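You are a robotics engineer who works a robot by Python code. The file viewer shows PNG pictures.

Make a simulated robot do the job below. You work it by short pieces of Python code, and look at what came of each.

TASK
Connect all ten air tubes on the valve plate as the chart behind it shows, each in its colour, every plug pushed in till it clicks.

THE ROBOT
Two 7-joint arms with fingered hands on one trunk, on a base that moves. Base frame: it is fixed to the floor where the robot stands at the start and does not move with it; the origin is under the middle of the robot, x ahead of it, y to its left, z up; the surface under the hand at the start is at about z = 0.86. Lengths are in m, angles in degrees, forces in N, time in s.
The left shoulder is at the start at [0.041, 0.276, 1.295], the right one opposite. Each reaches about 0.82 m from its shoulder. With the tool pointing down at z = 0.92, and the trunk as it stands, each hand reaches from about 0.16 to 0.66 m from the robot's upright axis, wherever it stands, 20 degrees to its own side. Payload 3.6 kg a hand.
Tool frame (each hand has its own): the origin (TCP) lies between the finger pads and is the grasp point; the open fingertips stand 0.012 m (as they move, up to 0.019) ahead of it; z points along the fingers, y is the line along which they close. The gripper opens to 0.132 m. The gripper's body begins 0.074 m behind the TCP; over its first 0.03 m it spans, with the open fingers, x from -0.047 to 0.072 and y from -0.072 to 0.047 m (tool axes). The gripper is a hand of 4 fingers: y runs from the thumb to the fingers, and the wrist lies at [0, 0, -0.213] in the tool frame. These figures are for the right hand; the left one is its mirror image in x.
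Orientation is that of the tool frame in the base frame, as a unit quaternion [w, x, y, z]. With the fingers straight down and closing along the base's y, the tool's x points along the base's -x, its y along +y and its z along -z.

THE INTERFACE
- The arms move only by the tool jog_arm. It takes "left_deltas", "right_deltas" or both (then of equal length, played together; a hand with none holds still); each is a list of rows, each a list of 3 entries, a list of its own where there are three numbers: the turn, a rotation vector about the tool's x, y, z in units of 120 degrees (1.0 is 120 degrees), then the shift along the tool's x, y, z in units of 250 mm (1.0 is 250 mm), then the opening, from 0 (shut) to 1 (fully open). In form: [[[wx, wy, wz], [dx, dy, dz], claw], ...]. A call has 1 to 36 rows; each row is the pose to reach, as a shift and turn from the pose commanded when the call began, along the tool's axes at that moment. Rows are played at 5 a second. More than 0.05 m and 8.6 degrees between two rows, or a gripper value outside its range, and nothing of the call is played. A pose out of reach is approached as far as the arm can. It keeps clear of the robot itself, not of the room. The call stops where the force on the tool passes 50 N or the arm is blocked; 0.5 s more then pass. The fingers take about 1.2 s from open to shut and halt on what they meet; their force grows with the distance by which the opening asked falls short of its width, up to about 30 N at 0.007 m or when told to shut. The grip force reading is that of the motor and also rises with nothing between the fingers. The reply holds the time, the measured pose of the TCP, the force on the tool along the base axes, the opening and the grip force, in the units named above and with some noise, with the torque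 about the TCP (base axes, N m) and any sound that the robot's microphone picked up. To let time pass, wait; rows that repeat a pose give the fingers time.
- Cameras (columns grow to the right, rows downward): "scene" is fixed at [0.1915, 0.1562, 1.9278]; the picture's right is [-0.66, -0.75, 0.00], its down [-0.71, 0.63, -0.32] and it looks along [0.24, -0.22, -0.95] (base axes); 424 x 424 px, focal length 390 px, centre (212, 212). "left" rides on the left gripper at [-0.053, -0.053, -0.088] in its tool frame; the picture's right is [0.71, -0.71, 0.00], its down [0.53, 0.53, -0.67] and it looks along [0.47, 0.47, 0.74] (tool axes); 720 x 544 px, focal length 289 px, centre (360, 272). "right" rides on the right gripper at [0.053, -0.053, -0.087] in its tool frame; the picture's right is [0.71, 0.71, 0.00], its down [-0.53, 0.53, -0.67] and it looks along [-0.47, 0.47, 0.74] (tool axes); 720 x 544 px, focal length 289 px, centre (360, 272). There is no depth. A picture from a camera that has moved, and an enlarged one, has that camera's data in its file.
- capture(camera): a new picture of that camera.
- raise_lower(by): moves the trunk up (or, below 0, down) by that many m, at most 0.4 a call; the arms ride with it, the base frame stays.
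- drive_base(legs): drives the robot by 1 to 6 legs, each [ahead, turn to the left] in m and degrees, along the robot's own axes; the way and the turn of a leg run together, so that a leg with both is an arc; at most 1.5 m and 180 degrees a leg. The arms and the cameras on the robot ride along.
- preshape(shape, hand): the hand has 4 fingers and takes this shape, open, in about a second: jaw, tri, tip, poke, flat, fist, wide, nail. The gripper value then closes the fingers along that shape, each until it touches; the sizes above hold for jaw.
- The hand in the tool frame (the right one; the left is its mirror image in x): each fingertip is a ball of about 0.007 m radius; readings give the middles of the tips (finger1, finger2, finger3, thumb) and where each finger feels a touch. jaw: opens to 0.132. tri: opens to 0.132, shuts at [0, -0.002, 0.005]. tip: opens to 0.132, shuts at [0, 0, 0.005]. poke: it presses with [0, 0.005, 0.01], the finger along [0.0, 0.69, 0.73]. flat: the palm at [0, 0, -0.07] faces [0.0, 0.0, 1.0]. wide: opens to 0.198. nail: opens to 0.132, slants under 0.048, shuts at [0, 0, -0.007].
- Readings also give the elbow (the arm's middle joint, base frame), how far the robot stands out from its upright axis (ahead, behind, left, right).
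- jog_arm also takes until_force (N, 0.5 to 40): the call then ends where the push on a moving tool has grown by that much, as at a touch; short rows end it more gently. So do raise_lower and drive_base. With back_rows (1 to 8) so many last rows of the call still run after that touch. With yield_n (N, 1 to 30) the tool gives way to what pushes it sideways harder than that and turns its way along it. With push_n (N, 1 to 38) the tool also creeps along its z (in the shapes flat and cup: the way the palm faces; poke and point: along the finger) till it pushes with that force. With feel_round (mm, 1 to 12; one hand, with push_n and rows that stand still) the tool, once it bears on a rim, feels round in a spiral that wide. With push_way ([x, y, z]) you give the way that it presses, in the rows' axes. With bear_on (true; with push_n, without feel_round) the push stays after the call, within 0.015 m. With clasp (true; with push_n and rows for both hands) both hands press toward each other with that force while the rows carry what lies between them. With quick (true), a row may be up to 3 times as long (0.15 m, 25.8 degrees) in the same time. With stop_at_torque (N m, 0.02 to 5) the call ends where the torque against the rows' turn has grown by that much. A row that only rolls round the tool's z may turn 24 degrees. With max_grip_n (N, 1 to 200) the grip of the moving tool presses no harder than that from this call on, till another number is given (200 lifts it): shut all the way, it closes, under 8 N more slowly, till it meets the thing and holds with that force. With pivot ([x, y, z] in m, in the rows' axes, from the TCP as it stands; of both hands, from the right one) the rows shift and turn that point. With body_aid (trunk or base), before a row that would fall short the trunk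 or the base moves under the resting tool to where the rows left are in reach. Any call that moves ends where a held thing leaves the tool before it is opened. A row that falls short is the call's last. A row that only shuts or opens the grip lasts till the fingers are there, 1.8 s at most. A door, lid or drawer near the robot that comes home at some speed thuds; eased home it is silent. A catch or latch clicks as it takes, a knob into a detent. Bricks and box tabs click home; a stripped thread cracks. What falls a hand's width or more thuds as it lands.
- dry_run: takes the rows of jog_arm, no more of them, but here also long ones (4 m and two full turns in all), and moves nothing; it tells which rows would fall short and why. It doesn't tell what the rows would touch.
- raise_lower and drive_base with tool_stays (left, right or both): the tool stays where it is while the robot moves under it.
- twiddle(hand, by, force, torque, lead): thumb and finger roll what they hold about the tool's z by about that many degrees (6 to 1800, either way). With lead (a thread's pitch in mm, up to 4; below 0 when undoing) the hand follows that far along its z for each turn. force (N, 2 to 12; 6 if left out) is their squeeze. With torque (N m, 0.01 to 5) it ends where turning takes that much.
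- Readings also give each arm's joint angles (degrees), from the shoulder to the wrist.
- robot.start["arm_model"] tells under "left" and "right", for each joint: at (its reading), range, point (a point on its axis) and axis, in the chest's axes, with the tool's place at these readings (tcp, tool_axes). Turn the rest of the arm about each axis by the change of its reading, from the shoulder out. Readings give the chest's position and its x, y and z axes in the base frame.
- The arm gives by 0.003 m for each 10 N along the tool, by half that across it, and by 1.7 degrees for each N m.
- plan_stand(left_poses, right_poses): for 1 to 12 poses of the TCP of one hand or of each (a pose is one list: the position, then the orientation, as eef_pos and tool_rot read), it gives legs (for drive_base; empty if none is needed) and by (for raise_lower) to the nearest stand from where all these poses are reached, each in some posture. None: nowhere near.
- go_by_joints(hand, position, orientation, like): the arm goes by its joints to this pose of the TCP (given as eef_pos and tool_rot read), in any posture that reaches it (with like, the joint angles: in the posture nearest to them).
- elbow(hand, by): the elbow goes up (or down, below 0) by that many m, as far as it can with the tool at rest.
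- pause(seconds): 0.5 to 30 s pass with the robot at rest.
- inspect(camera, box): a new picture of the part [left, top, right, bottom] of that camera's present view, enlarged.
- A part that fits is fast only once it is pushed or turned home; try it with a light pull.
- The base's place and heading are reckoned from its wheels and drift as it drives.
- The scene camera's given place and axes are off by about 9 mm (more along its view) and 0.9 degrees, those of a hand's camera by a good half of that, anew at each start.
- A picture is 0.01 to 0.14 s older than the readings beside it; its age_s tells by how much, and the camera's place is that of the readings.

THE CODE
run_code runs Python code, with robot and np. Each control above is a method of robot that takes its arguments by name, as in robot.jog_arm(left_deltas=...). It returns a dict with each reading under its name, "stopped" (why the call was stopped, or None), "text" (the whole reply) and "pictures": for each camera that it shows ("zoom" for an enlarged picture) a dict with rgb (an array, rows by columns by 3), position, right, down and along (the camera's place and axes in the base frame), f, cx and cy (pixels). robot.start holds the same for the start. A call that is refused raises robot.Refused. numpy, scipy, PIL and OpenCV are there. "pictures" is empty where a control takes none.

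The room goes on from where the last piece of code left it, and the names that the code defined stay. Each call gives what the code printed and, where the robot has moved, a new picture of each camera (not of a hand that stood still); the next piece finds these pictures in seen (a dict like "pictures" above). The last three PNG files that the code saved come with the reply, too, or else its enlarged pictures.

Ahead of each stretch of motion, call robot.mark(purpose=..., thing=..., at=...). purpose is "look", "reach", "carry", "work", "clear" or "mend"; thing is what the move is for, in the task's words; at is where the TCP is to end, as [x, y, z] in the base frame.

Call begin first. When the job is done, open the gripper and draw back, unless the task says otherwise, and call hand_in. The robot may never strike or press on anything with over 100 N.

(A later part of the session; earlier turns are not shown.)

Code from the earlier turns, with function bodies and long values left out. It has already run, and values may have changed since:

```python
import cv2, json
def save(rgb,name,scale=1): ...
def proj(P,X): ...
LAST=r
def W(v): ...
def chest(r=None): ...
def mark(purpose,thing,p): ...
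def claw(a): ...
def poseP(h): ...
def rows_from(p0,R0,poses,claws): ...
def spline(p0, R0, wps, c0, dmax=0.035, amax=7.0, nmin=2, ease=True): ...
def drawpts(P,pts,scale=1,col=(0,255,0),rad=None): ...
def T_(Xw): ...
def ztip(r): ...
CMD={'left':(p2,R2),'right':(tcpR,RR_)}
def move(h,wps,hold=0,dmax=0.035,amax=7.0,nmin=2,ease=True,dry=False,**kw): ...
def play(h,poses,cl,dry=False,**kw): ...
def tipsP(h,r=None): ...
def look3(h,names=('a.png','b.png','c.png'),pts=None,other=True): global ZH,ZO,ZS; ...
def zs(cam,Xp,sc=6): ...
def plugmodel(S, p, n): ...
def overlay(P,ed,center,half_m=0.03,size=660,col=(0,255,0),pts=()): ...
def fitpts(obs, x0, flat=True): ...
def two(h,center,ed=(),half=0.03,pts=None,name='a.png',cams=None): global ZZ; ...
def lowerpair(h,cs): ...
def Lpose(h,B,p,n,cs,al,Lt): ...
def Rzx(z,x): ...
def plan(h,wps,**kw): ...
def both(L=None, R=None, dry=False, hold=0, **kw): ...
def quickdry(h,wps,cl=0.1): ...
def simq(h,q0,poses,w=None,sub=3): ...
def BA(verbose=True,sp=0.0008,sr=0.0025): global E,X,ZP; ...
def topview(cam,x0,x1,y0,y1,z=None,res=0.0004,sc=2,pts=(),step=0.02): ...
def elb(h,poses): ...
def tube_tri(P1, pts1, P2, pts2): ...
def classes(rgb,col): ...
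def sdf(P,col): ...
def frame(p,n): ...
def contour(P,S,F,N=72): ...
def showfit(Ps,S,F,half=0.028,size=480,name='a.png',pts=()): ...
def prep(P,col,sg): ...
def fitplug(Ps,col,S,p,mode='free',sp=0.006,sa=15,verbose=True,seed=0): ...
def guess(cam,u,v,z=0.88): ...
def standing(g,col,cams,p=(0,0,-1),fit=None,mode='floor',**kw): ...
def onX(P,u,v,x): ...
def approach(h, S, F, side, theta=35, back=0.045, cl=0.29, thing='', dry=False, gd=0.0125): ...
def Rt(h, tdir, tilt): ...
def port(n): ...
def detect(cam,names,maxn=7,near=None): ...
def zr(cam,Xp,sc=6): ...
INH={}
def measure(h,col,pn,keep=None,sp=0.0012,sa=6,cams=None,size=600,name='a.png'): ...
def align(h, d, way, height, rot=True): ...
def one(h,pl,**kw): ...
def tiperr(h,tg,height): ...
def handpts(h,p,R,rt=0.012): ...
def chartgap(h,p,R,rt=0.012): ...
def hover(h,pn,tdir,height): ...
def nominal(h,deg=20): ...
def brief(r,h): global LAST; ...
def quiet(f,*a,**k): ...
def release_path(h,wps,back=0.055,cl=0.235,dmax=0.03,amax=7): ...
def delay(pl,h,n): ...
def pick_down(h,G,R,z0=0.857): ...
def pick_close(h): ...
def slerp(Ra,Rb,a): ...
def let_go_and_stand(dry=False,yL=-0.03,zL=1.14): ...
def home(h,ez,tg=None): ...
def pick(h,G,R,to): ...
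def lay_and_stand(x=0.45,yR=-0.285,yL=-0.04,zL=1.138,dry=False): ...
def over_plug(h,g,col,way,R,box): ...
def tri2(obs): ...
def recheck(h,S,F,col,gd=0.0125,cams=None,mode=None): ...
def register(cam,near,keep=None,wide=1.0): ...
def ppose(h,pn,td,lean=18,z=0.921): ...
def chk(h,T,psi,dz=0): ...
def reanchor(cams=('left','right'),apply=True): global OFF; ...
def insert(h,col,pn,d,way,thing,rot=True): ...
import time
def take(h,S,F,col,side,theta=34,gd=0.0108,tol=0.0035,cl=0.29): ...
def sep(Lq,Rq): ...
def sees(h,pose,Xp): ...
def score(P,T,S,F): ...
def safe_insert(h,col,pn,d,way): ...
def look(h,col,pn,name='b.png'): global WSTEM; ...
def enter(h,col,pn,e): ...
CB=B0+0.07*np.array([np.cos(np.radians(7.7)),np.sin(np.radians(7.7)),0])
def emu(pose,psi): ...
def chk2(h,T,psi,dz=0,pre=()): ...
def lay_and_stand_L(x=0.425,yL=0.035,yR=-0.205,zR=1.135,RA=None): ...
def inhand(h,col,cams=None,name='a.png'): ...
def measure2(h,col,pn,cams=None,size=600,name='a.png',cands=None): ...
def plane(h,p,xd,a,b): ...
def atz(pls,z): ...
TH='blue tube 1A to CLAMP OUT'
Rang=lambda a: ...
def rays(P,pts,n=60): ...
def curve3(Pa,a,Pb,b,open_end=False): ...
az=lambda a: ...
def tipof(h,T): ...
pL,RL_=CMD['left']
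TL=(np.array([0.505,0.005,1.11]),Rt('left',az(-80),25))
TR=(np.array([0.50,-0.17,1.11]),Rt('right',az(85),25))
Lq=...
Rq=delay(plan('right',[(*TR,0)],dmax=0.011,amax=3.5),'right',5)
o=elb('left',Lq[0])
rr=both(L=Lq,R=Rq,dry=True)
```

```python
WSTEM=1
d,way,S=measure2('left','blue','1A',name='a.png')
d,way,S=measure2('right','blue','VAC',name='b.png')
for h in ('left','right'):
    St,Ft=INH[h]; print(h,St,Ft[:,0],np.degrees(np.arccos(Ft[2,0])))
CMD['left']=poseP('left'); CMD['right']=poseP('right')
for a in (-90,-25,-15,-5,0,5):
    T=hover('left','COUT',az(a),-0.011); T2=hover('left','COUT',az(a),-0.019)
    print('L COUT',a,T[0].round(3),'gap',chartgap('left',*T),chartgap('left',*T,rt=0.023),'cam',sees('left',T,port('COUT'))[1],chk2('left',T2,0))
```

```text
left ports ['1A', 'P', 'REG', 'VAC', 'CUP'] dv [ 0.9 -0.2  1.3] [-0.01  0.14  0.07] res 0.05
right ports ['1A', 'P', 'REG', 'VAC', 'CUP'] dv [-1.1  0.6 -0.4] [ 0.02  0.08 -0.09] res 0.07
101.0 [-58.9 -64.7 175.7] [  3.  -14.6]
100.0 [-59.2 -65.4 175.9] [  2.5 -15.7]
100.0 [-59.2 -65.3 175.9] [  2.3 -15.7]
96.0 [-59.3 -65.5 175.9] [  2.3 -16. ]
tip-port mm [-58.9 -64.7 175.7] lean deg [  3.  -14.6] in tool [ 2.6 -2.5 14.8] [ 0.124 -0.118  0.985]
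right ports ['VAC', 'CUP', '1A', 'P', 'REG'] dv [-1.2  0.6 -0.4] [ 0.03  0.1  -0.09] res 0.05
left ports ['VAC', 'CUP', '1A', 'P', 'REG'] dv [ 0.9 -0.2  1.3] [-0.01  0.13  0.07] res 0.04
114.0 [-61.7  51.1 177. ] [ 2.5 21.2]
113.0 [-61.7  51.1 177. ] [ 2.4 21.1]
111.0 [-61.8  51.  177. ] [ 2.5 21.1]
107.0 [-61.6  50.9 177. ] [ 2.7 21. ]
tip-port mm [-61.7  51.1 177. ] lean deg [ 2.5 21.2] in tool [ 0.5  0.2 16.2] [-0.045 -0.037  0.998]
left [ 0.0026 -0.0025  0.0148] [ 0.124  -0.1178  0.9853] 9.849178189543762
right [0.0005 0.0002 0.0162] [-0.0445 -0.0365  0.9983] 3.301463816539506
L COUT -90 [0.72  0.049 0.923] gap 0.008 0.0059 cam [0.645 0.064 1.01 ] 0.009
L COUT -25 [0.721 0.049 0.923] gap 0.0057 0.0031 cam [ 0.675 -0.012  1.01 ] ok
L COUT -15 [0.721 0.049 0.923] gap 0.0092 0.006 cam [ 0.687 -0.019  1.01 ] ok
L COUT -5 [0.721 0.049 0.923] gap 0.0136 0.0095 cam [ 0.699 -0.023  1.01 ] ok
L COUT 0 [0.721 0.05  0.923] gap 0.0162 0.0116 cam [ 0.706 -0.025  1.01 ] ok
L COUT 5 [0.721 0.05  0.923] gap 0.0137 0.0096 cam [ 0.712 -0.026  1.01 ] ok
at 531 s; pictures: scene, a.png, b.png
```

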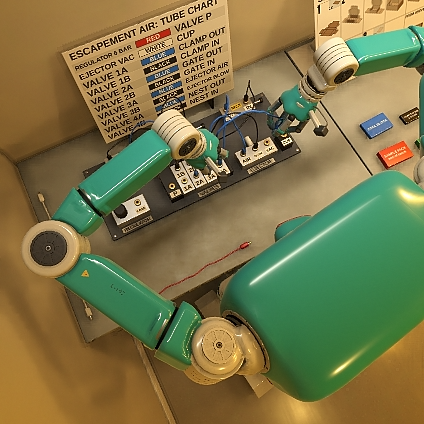

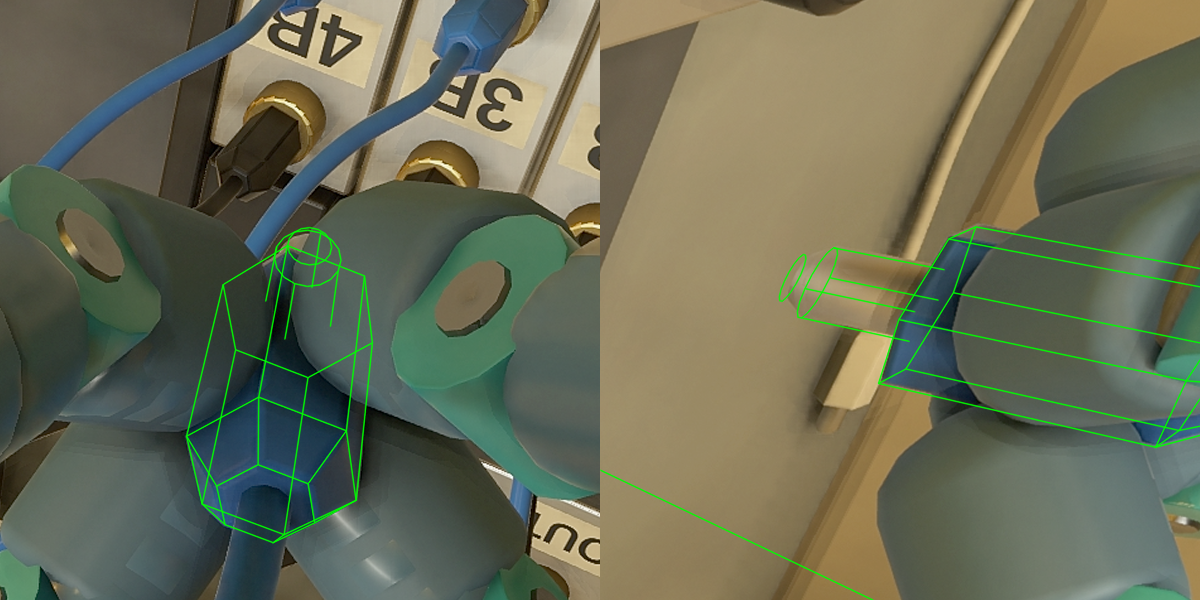

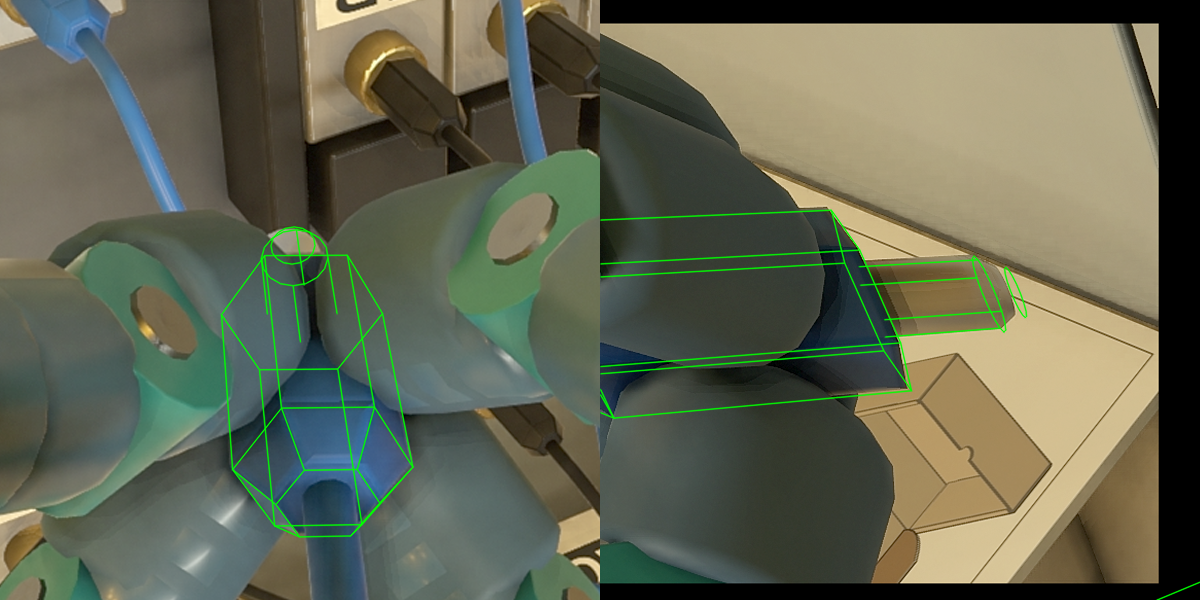

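```python
for a in (-76,-80,-83,-86):
    T=hover('left','COUT',az(a),-0.011); T2=hover('left','COUT',az(a),-0.019)
    print('L COUT',a,T[0].round(3),'gap',chartgap('left',*T),chartgap('left',*T,rt=0.023),'cam',sees('left',T,port('COUT'))[1],chk2('left',T2,0))
for p_,a,t in (((0.66,-0.12,1.10),90,20),((0.67,-0.12,1.10),80,25),((0.65,-0.13,1.10),80,20),((0.68,-0.12,1.10),90,30)):
    T=(np.array(p_),Rt('right',az(a),t)); print(p_,a,t,sees('right',T,port('COUT')+[0,0,0.01]),sees('right',T,port('1A'))[0],sees('right',T,port('P'))[0],sees('right',T,port('VAC'))[0],quickdry('right',[T]),chartgap('right',*T),np.linalg.norm(T[0]-[0.72,0.05,0.92]).round(3))
```

```text
L COUT -76 [0.72  0.049 0.923] gap 0.0056 0.0033 cam [0.644 0.045 1.01 ] 0.039
L COUT -80 [0.72  0.049 0.923] gap 0.0069 0.0046 cam [0.644 0.051 1.01 ] 0.004
L COUT -83 [0.72  0.049 0.923] gap 0.0079 0.0058 cam [0.644 0.055 1.01 ] 0.005
L COUT -86 [0.72  0.049 0.923] gap 0.0091 0.007 cam [0.644 0.058 1.01 ] 0.006
(0.66, -0.12, 1.1) 90 20 (array([447., 173.]), array([ 0.585, -0.15 ,  1.182])) [493. -24.] [532. -22.] [ 93. -39.] every row is in reach 0.1094 0.255
(0.67, -0.12, 1.1) 80 25 (array([438., 132.]), array([ 0.59 , -0.143,  1.179])) [ 453. -105.] [ 498. -113.] [ 21. -24.] every row is in reach 0.1037 0.253
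(0.65, -0.13, 1.1) 80 20 (array([466., 151.]), array([ 0.571, -0.146,  1.182])) [494. -67.] [538. -77.] [111.  21.] every row is in reach 0.1221 0.264
(0.68, -0.12, 1.1) 90 30 (array([411., 151.]), array([ 0.605, -0.164,  1.176])) [439. -58.] [475. -54.] [ -33. -113.] every row is in reach 0.0881 0.251
at 531 s; pictures: scene
```

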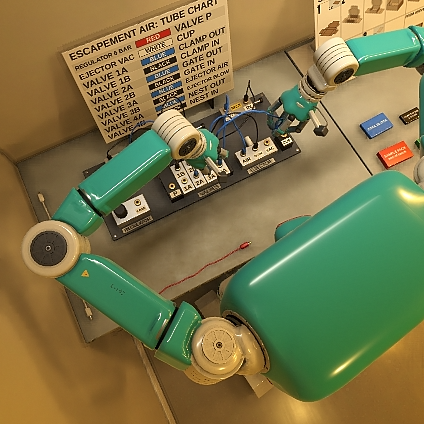

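```python
for a in (-76,-84):
    T=hover('left','COUT',az(a),-0.019)
    wps=[(T[0]+[0,0.01,0.2],T[1]),(T[0]+[0,0,0.1],T[1]),(T[0]+[0,0,0.04],T[1]),(T[0]+[0,0,0.008],T[1]),T]
    r=robot.dry_run(left_deltas=rows_from(*CMD['left'],wps,[0]*len(wps))); print(a,r['text'])
    o=elb('left',plan('left',[(w[0],w[1],0) for w in wps])[0])
print([ (j['range']) for j in robot.start['arm_model']['left']['joints']] if 'joints' in robot.start['arm_model']['left'] else robot.start['arm_model']['left'])
```

```text
-76 left hand would fall short: row 1, 4, 5 (row 1: the arm is stretched; short by 0.004 m and 0.0 degrees; the last pose is in reach with the trunk moved by -0.05 m; with body_aid the robot looks for a place from which the rows are in reach)
left fingertips at the last pose, as now bent (base frame): [[0.701, -0.152, 0.913], [0.716, -0.152, 0.913], [0.717, -0.138, 0.91], [0.7, -0.137, 0.909]]
left elbow min [0.372 0.027 1.173] max [0.434 0.36  1.286] q end [ 89. -22. -75. -38. 105. -79. -42.] q6 range -91.0 -70.0 q2min -22.0
-84 left hand would fall short: row 1, 2, 3, 4, 5 (row 1: the arm is stretched; short by 0.009 m and 1.0 degrees; the last pose is in reach with the trunk moved by -0.1 m; with body_aid the robot looks for a place from which the rows are in reach)
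left fingertips at the last pose, as now bent (base frame): [[0.7, -0.151, 0.913], [0.714, -0.153, 0.913], [0.717, -0.139, 0.91], [0.702, -0.135, 0.909]]
left elbow min [0.393 0.105 1.178] max [0.435 0.36  1.283] q end [ 85.   1. -79.  11. 101. -76. -24.] q6 range -95.0 -70.0 q2min -3.0
{'at': [94.91, 39.28, -70.57, 100.31, -78.69, 92.97, -8.9], 'range': [[-66.0, 170.0], [-23.0, 147.0], [-147.0, 147.0], [2.0, 144.0], [-164.0, 164.0], [-115.0, 115.0], [-172.0, 172.0]], 'point': [[0.0189, 0.2146, 0.0015], [0.0389, 0.2762, 0.0224], [0.1253, 0.3076, 0.0399], [0.3363, 0.3535, 0.0835], [0.3787, 0.2673, 0.0942], [0.409, 0.0741, 0.1045], [0.4092, 0.0741, 0.0495]], 'axis': [[0.0003, -0.9553, -0.2955], [-0.0865, -0.2944, 0.9518], [-0.923, -0.3359, -0.1878], [0.2063, -0.0199, -0.9783], [-0.1544, 0.9866, -0.0527], [0.9879, 0.1549, 0.0048], [-0.0048, 0.0, 1.0]], 'slides': [False, False, False, False, False, False, False], 'tcp': [0.41, 0.0741, -0.1084], 'tool_axes': [[-1.0, -0.0001, -0.0048], [-0.0001, 1.0, 0.0], [0.0048, 0.0, -1.0]]}
at 531 s; pictures: scene
```

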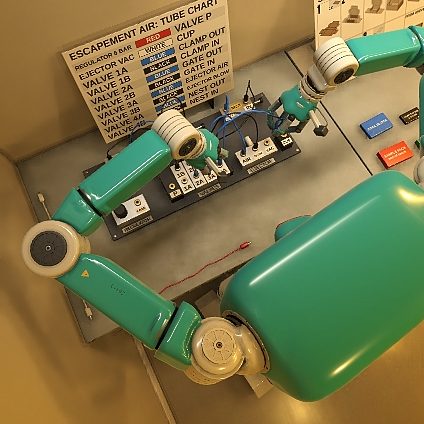

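```python
print(CB, LAST.get('base_position'),[k for k in LAST if 'base' in k or 'chest' in k])
for psi in (-5,-8,-11):
    T=hover('left','COUT',az(-88),-0.019)
    a=chk2('left',T,psi); a2=chk2('left',(T[0]+[0.015,0,0],T[1]),psi)
    b=[chk2('right',hover('right','1A',az(t),-0.019),psi) for t in (0,25,45)]
    b2=[chk2('right',(hover('right','1A',az(t),-0.019)[0]+[0.01,0.01,0],hover('right','1A',az(t),-0.019)[1]),psi) for t in (0,25,45)]
    c=[chk2('right',ppose('right','P',az(t),lean=l,z=0.914),psi) for t,l in ((20,5),(45,5),(45,12),(70,12))]
    e=quickdry('right',[emu((np.array([0.66,-0.12,1.10]),Rt('right',az(90),20)),psi)])
    print(psi,'COUT',a,a2,'1A',b,b2,'P',c,e[:40])
```

```text
[ 0.1878 -0.066   0.    ] None ['chest position', 'chest axes']
-5 COUT ok 0.029 1A ['0.11', '0.104', '0.102'] ['0.118', '0.111', '0.106'] P ['0.14', '0.136', '0.13', '0.122'] every row is in reach
-8 COUT ok ok 1A ['0.126', '0.122', '0.118'] ['0.134', '0.129', '0.126'] P ['0.158', '0.155', '0.145', '0.141'] every row is in reach
-11 COUT ok ok 1A ['0.141', '0.138', '0.135'] ['0.15', '0.149', '0.144'] P ['0.171', '0.168', '0.162', '0.158'] every row is in reach
at 531 s; pictures: scene
```

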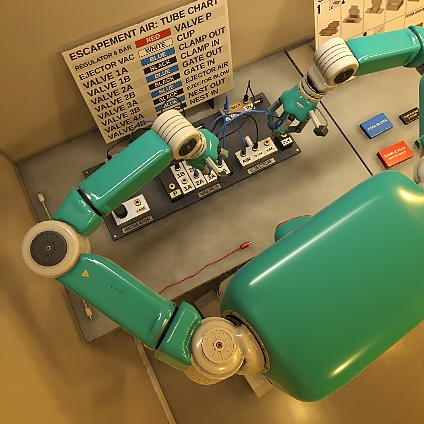

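```python
def chkb(TR,TL,psi,dzs=(0.1,0.04,0)):
    TR=emu(TR,psi); TL=emu(TL,psi)
    Rw=[CMD['right']]+[(TR[0]+[0,0,z],TR[1]) for z in dzs]; Lw=[(TL[0]+[0,0,0.1],TL[1])]+[(TL[0]+[0,0,z],TL[1]) for z in dzs]
    t=robot.dry_run(left_deltas=rows_from(*CMD['left'],Lw,[0]*4),right_deltas=rows_from(*CMD['right'],Rw,[0]*4))['text'].split('\n')[0]
    q=simq('right',LAST['right_joint angles'],plan('right',[(w[0],w[1],0) for w in Rw[1:]])[0])[-1][0]
    return ('ok' if 'every row' in t else t[:110]),int(q[3])
TLo=(np.array([0.55,0.26,1.0]),Rt('left',az(-90),10))
for psi in (0,-6,-8,-11):
    print(psi,'1A',[chkb(hover('right','1A',az(t),-0.019),TLo,psi) for t in (0,25,45)])
    print('   P',[chkb(ppose('right','P',az(t),lean=l,z=0.914),TLo,psi) for t,l in ((20,5),(45,5),(45,12),(70,12))])
    T=emu(hover('left','COUT',az(-88),-0.019),psi); print('   COUT q4',simq('left',LAST['left_joint angles'],plan('left',[(T[0]+[0,0,0.2],T[1],0),(T[0],T[1],0)])[0])[-1][0].round())
```

```text
0 1A [('ok', 60), ('ok', 62), ('ok', 62)]
   P [('ok', 48), ('ok', 50), ('ok', 62), ('ok', 61)]
   COUT q4 [ 84.   4. -81.  16. 103. -76. -25.]
-6 1A [('ok', 51), ('ok', 53), ('ok', 53)]
   P [("right hand would fall short: row 2, 3, 4 (row 2: the arm would meet the robot's body; short by 0.019 m and 3.0", 36), ("right hand would fall short: row 2, 3, 4 (row 2: the arm would meet the robot's body; short by 0.013 m and 2.0", 38), ('ok', 53), ('ok', 51)]
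   COUT q4 [ 81.  16. -78.  33.  98. -74. -15.]
-8 1A [("right hand would fall short: row 4 (row 4: the arm would meet the robot's body; short by 0.042 m and 0.0 degre", 48), ("right hand would fall short: row 4 (row 4: the arm would meet the robot's body; short by 0.019 m and 0.0 degre", 49), ('ok', 49)]
   P [("right hand would fall short: row 2, 3, 4 (row 2: the arm would meet the robot's body; short by 0.028 m and 5.0", 30), ("right hand would fall short: row 2, 3, 4 (row 2: the arm would meet the robot's body; short by 0.023 m and 3.0", 33), ("right hand would fall short: row 2, 3, 4 (row 2: the arm would meet the robot's body; short by 0.005 m and 0.0", 50), ("right hand would fall short: row 3, 4 (row 3: the arm would meet the robot's body; short by 0.061 m and 0.0 de", 48)]
   COUT q4 [ 80.  21. -78.  41.  97. -73. -10.]
-11 1A [("right hand would fall short: row 2, 3, 4 (row 2: the arm would meet the robot's body; short by 0.014 m and 4.0", 42), ("right hand would fall short: row 2, 3, 4 (row 2: the arm would meet the robot's body; short by 0.01 m and 2.0 ", 44), ("right hand would fall short: row 2, 3, 4 (row 2: the arm would meet the robot's body; short by 0.009 m and 1.0", 44)]
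   P [("right hand would fall short: row 2, 3, 4 (row 2: the arm would meet the robot's body; short by 0.041 m and 6.0", 16), ("right hand would fall short: row 2, 3, 4 (row 2: the arm would meet the robot's body; short by 0.038 m and 4.0", 21), ("right hand would fall short: row 2, 3, 4 (row 2: the arm would meet the robot's body; short by 0.018 m and 2.0", 45), ("right hand would fall short: row 2, 3, 4 (row 2: the arm would meet the robot's body; short by 0.016 m and 1.0", 43)]
   COUT q4 [ 78.  28. -78.  50.  96. -72.  -5.]
at 531 s; pictures: scene
```

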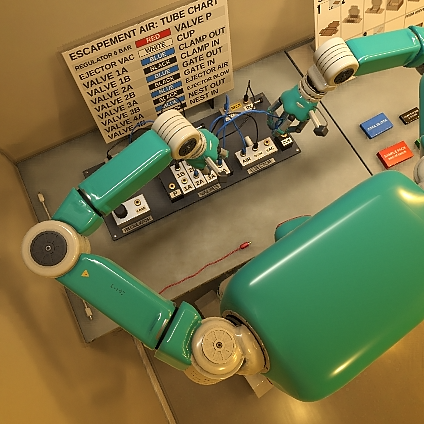

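```python
fw=np.array([0.008,0.0007,0]); sh=lambda T:(T[0]-fw,T[1])
for psi in (-4,-5):
    print(psi,'1A',[chkb(sh(hover('right','1A',az(t),-0.019)),TLo,psi) for t in (0,25,45)])
    print('   P',[chkb(sh(ppose('right','P',az(t),lean=l,z=0.914)),TLo,psi) for t,l in ((20,5),(45,5),(45,12),(70,12))])
    T=hover('left','COUT',az(-88),-0.019); print([chk2('left',(sh(T)[0]+[m,0,0],T[1]),psi) for m in (0,0.01,0.02)])
    T=emu(sh(T),psi); print('   COUT q4',simq('left',LAST['left_joint angles'],plan('left',[(T[0]+[0,0,0.2],T[1],0),(T[0],T[1],0)])[0])[-1][0].round())
print(list(LAST.keys()))
```

```text
-4 1A [('ok', 57), ('ok', 59), ('ok', 59)]
   P [("right hand would fall short: row 2, 3, 4 (row 2: the arm would meet the robot's body; short by 0.008 m and 1.0", 44), ("right hand would fall short: row 3, 4 (row 3: the arm would meet the robot's body; short by 0.057 m and 0.0 de", 46), ('ok', 59), ('ok', 57)]
['ok', 'ok', '0.012']
   COUT q4 [ 82.  14. -78.  32.  98. -74. -16.]
-5 1A [('ok', 56), ('ok', 57), ('ok', 57)]
   P [("right hand would fall short: row 2, 3, 4 (row 2: the arm would meet the robot's body; short by 0.012 m and 2.0", 42), ("right hand would fall short: row 2, 3, 4 (row 2: the arm would meet the robot's body; short by 0.006 m and 1.0", 44), ('ok', 57), ('ok', 56)]
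['ok', 'ok', '0.018']
   COUT q4 [ 81.  17. -78.  36.  98. -74. -13.]
['stopped', 'text', 'time_s', 'left_eef_pos', 'left_tool_rot', 'left_wrist_force', 'left_torque', 'left_width', 'left_gripper_force', 'left_shape', 'left_fingertips', 'left_touch', 'left_joint angles', 'left_elbow', 'right_eef_pos', 'right_tool_rot', 'right_wrist_force', 'right_torque', 'right_width', 'right_gripper_force', 'right_shape', 'right_fingertips', 'right_touch', 'right_joint angles', 'right_elbow', "left joints allow a turn about the tool's z of", "right joints allow a turn about the tool's z of", 'trunk travel left (down, up)', 'robot x, y, heading', 'stands out', 'chest position', 'chest axes', 'pictures']
at 531 s; pictures: scene
```

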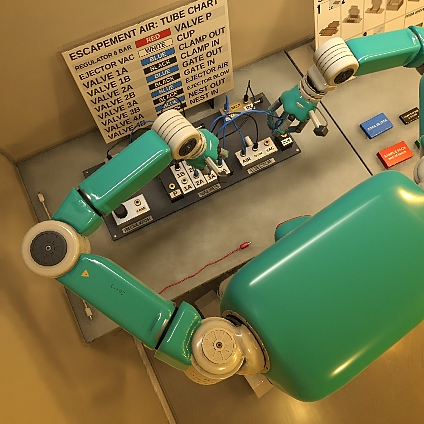

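```python
mark('carry',TH,port('COUT')+[0,0,0.06])
r=robot.drive_base(legs=[[0.008,-4]]); brief(r,'both'); print(r['robot x, y, heading'])
CH=chest(); CMD['left']=poseP('left'); CMD['right']=poseP('right'); time.sleep(0.5)
reanchor()
CMD['left']=poseP('left'); CMD['right']=poseP('right'); print(CMD['left'][0],CMD['right'][0],port('COUT'))
```

```text
t 532.3 
  left [ 0.516 -0.02   1.109] F [ 0.1 -0.2 -0.7] w 0.0173 grip 13.0 q [90, 47, -67, 112, 101, -69, 41] elb [0.42 0.35 1.28]
  right [ 0.5   -0.191  1.109] F [-0.  -0.9  0.2] w 0.0166 grip 12.9 q [71, 65, -48, 128, 99, -77, 46] elb [ 0.42 -0.55  1.24]
[0.1007, -0.1043, -11.9]
[('l', '1A'), ('l', 'VAC'), ('l', 'CUP'), ('l', 'P'), ('r', '1A'), ('r', 'VAC'), ('r', 'CUP'), ('r', 'P'), ('r', 'REG')]
shift mm [-1.  -0.1  0. ] turn deg -0.03 cams [ 0.5  0.3 -0.3 -0.1  0.2  0.2 -0.2  1.1 -0.8 -0.3  0.  -0.1] res 0.04
[ 0.5146 -0.0205  1.109 ] [ 0.5001 -0.1918  1.1089] [0.7187 0.0494 0.9091]
at 532 s; pictures: scene, right, left, 3687_zoom.png, 3688_zoom.png, 3689_zoom.png
```

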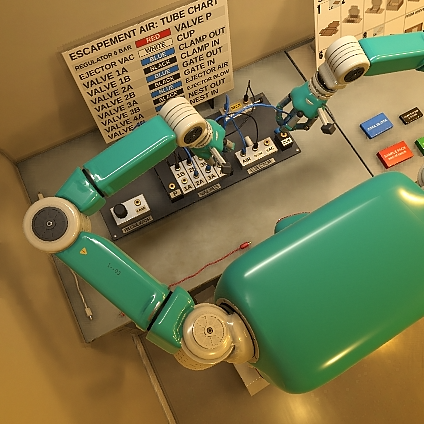

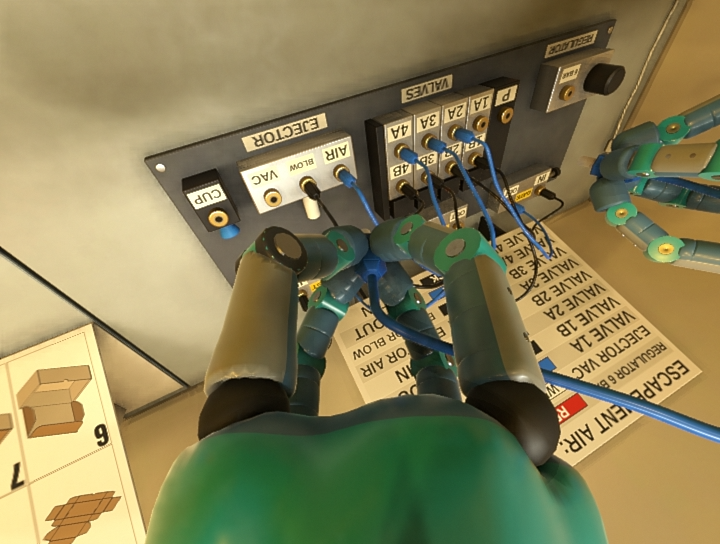

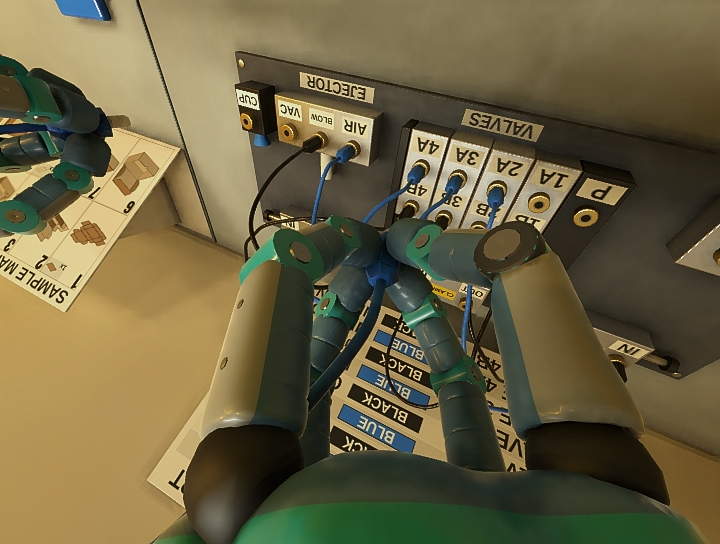

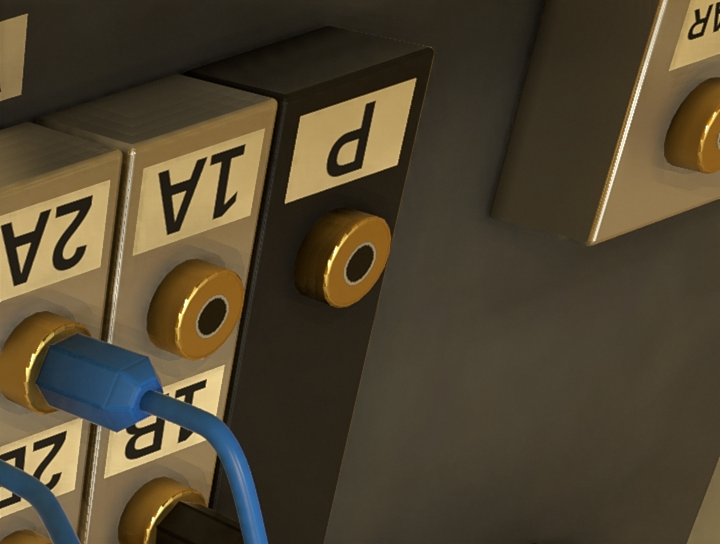

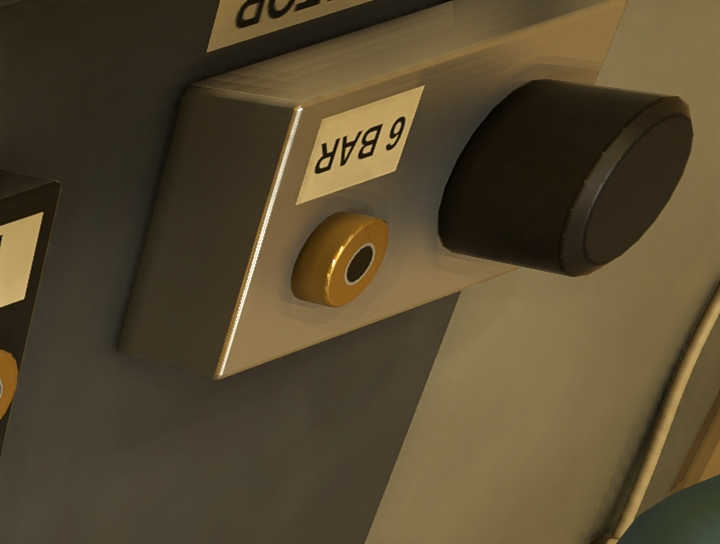

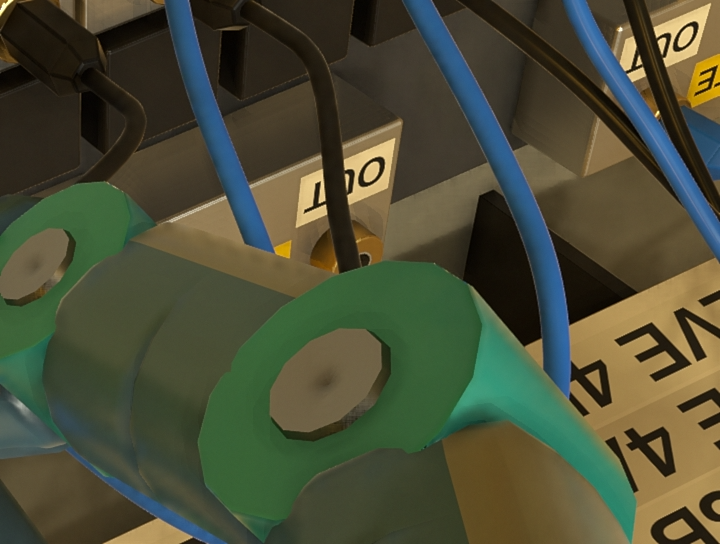

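```python
TL=hover('left','COUT',az(-87),0.032); TR=(np.array([0.665,-0.115,1.105]),Rt('right',az(85),20))
Rm=Rt('left',az(-72),18)
Lq=plan('left',[(np.array([0.62,0.035,1.125]),Rt('left',az(-76),22),0),(np.array([0.712,0.068,1.105]),Rm,0),(np.array([0.723,0.066,1.035]),slerp(Rm,TL[1],0.6),0),(*TL,0)],dmax=0.02,amax=4)
Rq=plan('right',[(np.array([0.58,-0.155,1.125]),Rt('right',az(85),23),0),(*TR,0)],dmax=0.014,amax=4)
sep(Lq,Rq); o=elb('left',Lq[0]); elb('right',Rq[0]); print([int(a[0][3]) for a in o]); print(min(chartgap('left',*T) for T in Lq[0]),sees('right',TR,port('COUT')))
rr=both(L=Lq,R=Rq,dry=True)
if 'every row' in rr['text'] and max(a[1][1] for a in o)<0.42:
    mark('carry',TH,TL[0]); r=both(L=Lq,R=Rq,hold=1); time.sleep(0.7)
    WSTEM=1; d,way,S=measure2('left','blue','COUT')
```

```text
sep 0.174 0.221
left elbow min [0.426 0.219 1.206] max [0.463 0.352 1.282] q end [ 86.  19. -77.  41.  99. -78. -10.] q6 range -82.0 -70.0 q2min 19.0
right elbow min [ 0.422 -0.55   1.236] max [ 0.492 -0.415  1.241] q end [ 84.  38. -58.  78.  96. -85.  20.] q6 range -85.0 -78.0 q2min 38.0
[110, 106, 103, 100, 96, 91, 87, 82, 76, 70, 63, 57, 53, 51, 48, 46, 44, 42, 41, 40]
0.0214 (array([442., 150.]), array([ 0.588, -0.138,  1.187]))
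20 rows; every row is in reach
left fingertips at the last pose, as now bent (base frame): [[0.698, -0.151, 0.965], [0.712, -0.154, 0.965], [0.716, -0.14, 0.963], [0.7, -0.136, 0.961]]
right fingertips at the last pose, as now bent (base frame): [[0.606, -0.279, 1.106], [0.619, -0.285, 1.106], [0.614, -0.297, 1.101], [0.602, -0.293, 1.102]]
t 537.0 
  left [0.722 0.05  0.967] F [ 0.6 -0.2  0.4] w 0.0178 grip 12.8 q [86, 20, -77, 41, 99, -78, -10] elb [0.47 0.22 1.21]
  right [ 0.664 -0.115  1.106] F [-0.1  0.3 -0.1] w 0.0166 grip 12.7 q [84, 39, -57, 79, 95, -85, 21] elb [ 0.5  -0.42  1.24]
  left err mm [2.1 2.  0.1] deg [-0.16 -0.03  0.21]
  right err mm [-0.2 -0.1  0.1] deg [ 0.22 -0.26 -0.02]
left ports [] dv [0. 0. 0.] [0. 0. 0.] res None
right ports ['COUT'] dv [-0.1 -0.3 -0.1] [ 0.07 -0.01 -0.02] res 0.01
72.0 [ 4.3  2.3 32.6] [ 4.1 -0.5]
66.0 [ 5.5  1.6 32. ] [ 5.4 -1.7]
66.0 [ 4.4  1.8 32.4] [ 4.1 -1.3]
62.0 [ 5.5  1.6 31.7] [ 5.1 -1.7]
tip-port mm [ 4.3  2.3 32.6] lean deg [ 4.1 -0.5] in tool [ 3.8 -1.5 14.3] [ 0.166 -0.061  0.984]
at 537 s; pictures: scene, right, left, a.png
```

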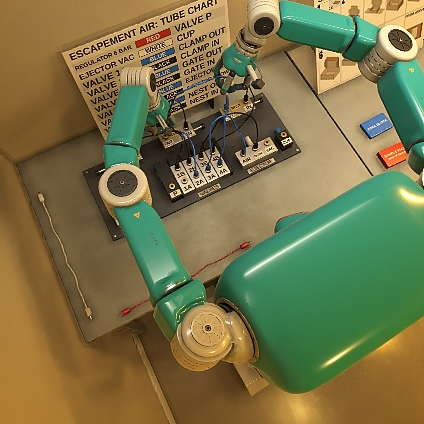

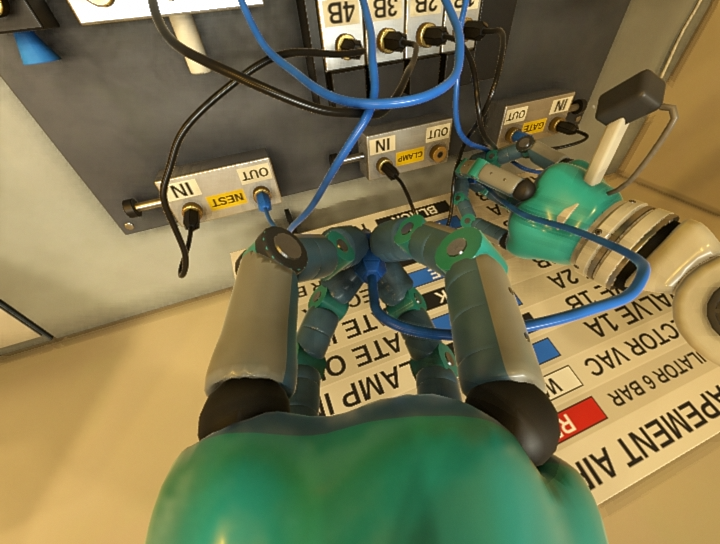

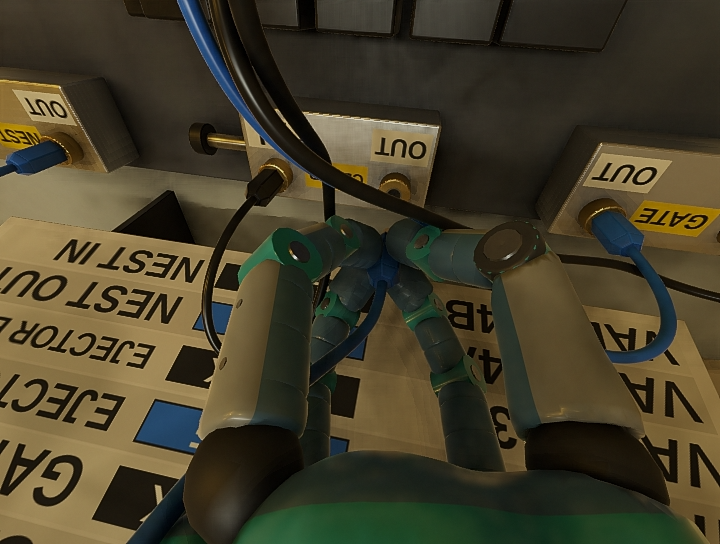

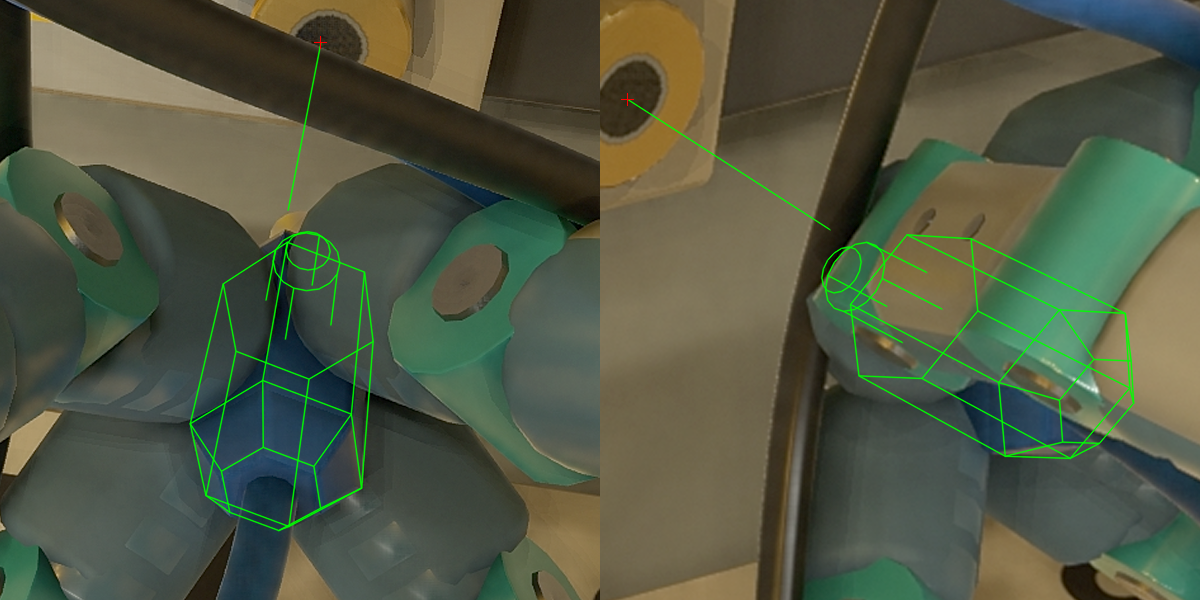

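```python
INH['left']=(np.array([0.0026,-0.0025,0.0148]),frame(np.array([0.124,-0.1178,0.9853])/np.linalg.norm([0.124,-0.1178,0.9853]),INH['left'][1][:,2]))
TR=(np.array([0.738,-0.125,1.10]),Rt('right',az(92),24))
CMD['right']=poseP('right'); Rq=plan('right',[(*TR,0)],dmax=0.02,amax=4)
c=sees('right',TR,port('COUT')); print(c,np.degrees(np.arctan2(*(c[1]-port('COUT'))[1::-1])),chartgap('right',*TR)); elb('right',Rq[0])
rr=both(R=Rq,dry=True)
if 'every row' in rr['text']:
    mark('look',TH,TR[0]); r=both(R=Rq,hold=1); time.sleep(0.7)
    WSTEM=1; d,way,S=measure2('left','blue','COUT')
```

```text
(array([442.,  95.]), array([ 0.664, -0.163,  1.18 ])) -104.44404945796144 0.0318
right elbow min [ 0.492 -0.412  1.236] max [ 0.499 -0.361  1.241] q end [ 87.  29. -56.  47.  98. -87.  -8.] q6 range -87.0 -85.0 q2min 29.0
6 rows; every row is in reach
right fingertips at the last pose, as now bent (base frame): [[0.672, -0.309, 1.101], [0.686, -0.314, 1.102], [0.683, -0.325, 1.095], [0.671, -0.322, 1.096]]
t 538.9 
  right [ 0.74  -0.126  1.1  ] F [-0.7  0.3 -0.6] w 0.0167 grip 12.8 q [87, 29, -55, 47, 98, -88, -8] elb [ 0.5  -0.36  1.24]
  right err mm [ 1.   0.  -0.9] deg [-0.17  0.31  0.15]
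left ports [] dv [0. 0. 0.] [0. 0. 0.] res None
right ports ['COUT'] dv [-0.2 -0.1  0. ] [ 0.01 -0.04 -0.03] res 0.01
94.0 [ 3.2  2.8 31.7] [1.3 0.5]
92.0 [ 3.   1.7 32.3] [ 0.9 -1.7]
90.0 [ 2.9  2.6 33. ] [1.8 3.8]
88.0 [ 3.2  2.9 31.6] [1.  0.4]
tip-port mm [ 3.2  2.8 31.7] lean deg [1.3 0.5] in tool [ 3.7 -2.4 15.3] [ 0.147 -0.109  0.983]
at 539 s; pictures: scene, right, a.png
```

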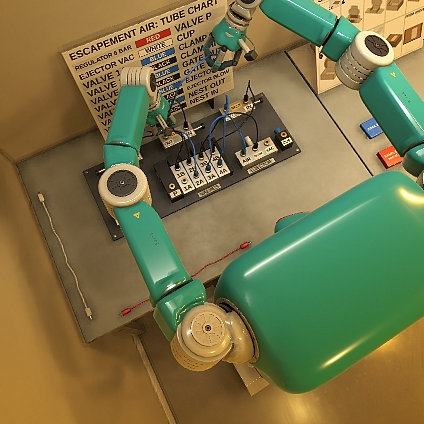

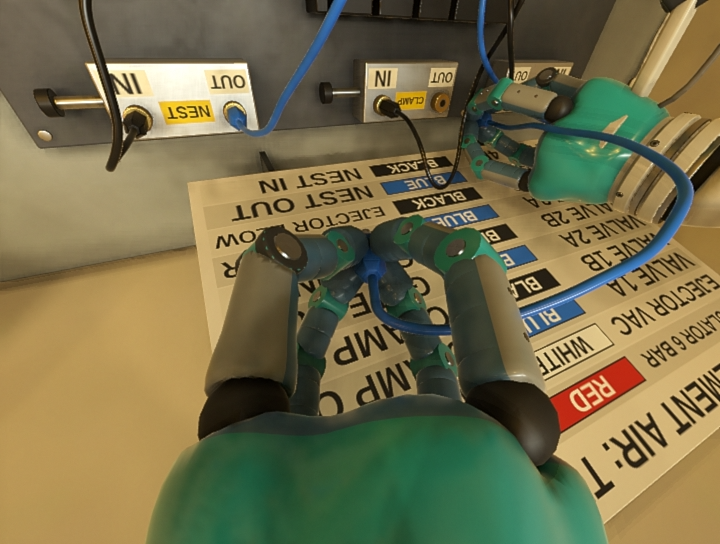

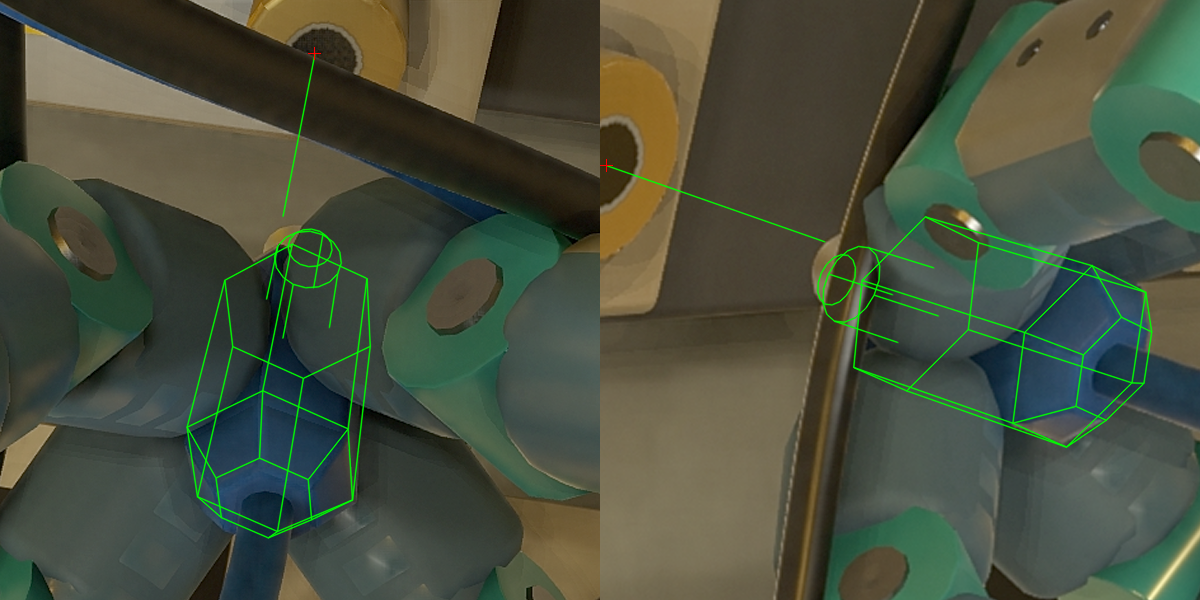

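```python
Xc=S+0.0*way
ZL=zr('left',Xc-0.004*way,6); ZR=zr('right',Xc-0.004*way,6)
def crop(P,Xp,half,size):
    c=proj(P,W(Xp)); sc=P['f']/((W(Xp)-P['position'])@P['along']); h=half*sc; k=size/(2*h)
    M_=np.array([[k,0,size/2-k*c[0]],[0,k,size/2-k*c[1]]]); im=cv2.warpAffine(np.asarray(P['rgb']).astype(np.uint8),M_,(size,size),flags=cv2.INTER_CUBIC)
    im=np.clip(255*(im/255.)**0.7,0,255).astype(np.uint8)
    Q=dict(P); Q['rgb']=im; Q['f']=P['f']*k; Q['cx']=k*P['cx']+M_[0,2]; Q['cy']=k*P['cy']+M_[1,2]; return Q
CL_,CR_=crop(ZL,Xc-0.006*way,0.02,800),crop(ZR,Xc-0.006*way,0.02,800)
save(np.hstack([CL_['rgb'],CR_['rgb']]),'a.png')
for Q in (CL_,CR_): print(proj(Q,W(S+0.01*way)).round(),proj(Q,W(S-0.024*way)).round())
```

```text
[431. 229.] [356. 638.]
[192. 333.] [656. 483.]
at 539 s; pictures: a.png
```

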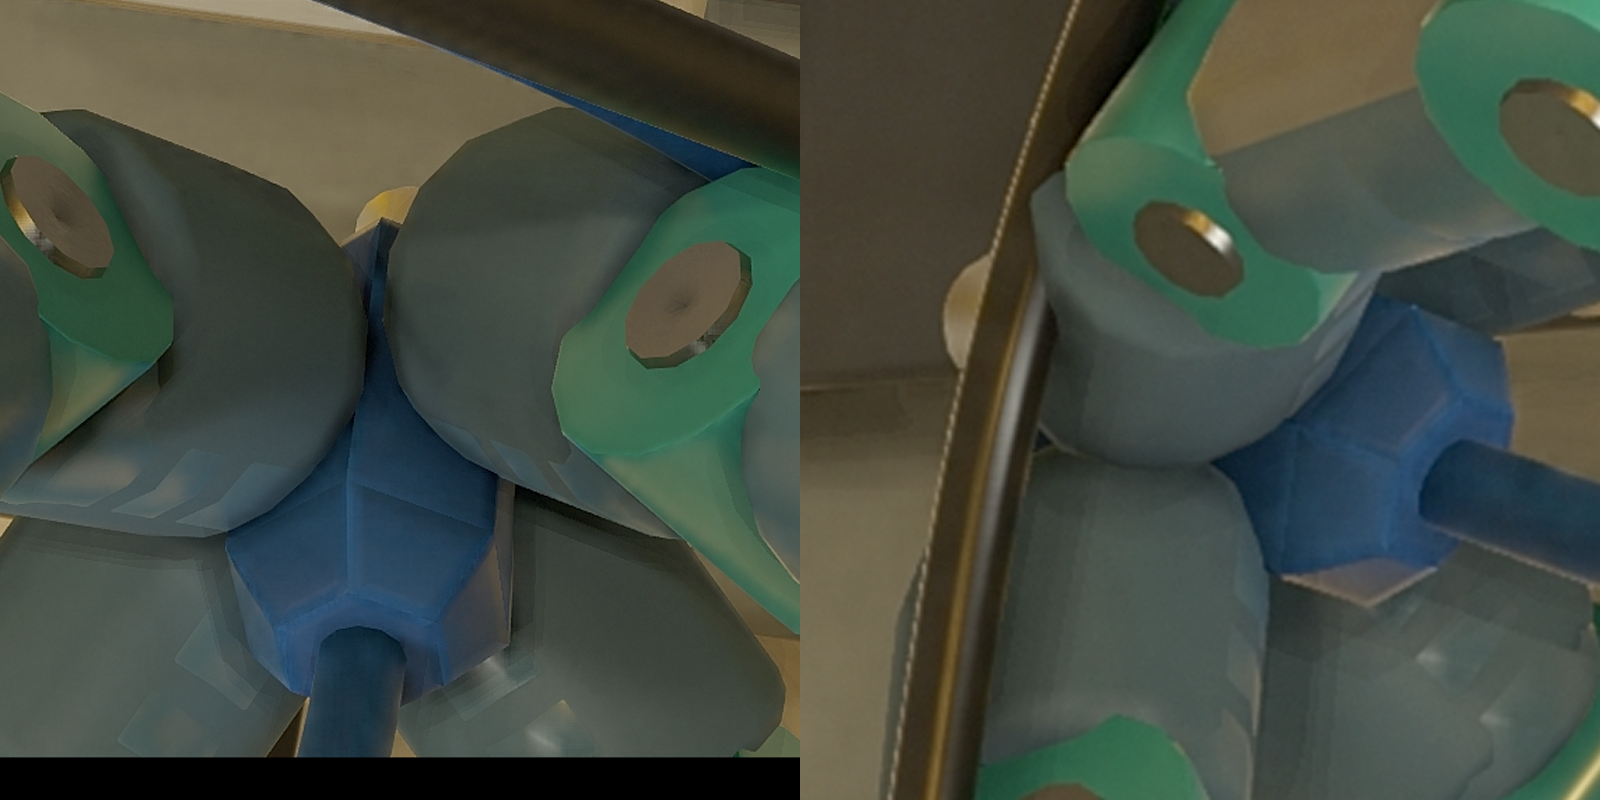

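```python
PLc=crop(zr('left',port('COUT'),6),port('COUT'),0.011,700); PRc=crop(zr('right',port('COUT'),6),port('COUT'),0.011,700)
def ringim(Q,c,rs=(0.0032,0.0037,0.009)):
    im=Q['rgb'].copy()
    for r_ in rs:
        for a in np.arange(0,360,12):
            u=proj(Q,W(c+r_*np.array([np.cos(np.radians(a)),np.sin(np.radians(a)),0]))); cv2.circle(im,(int(round(u[0])),int(round(u[1]))),2,(255,0,0),-1)
    return im
save(np.hstack([ringim(PLc,port('COUT')),ringim(PRc,port('COUT'))]),'a.png')
```

```text
at 539 s; pictures: a.png
```

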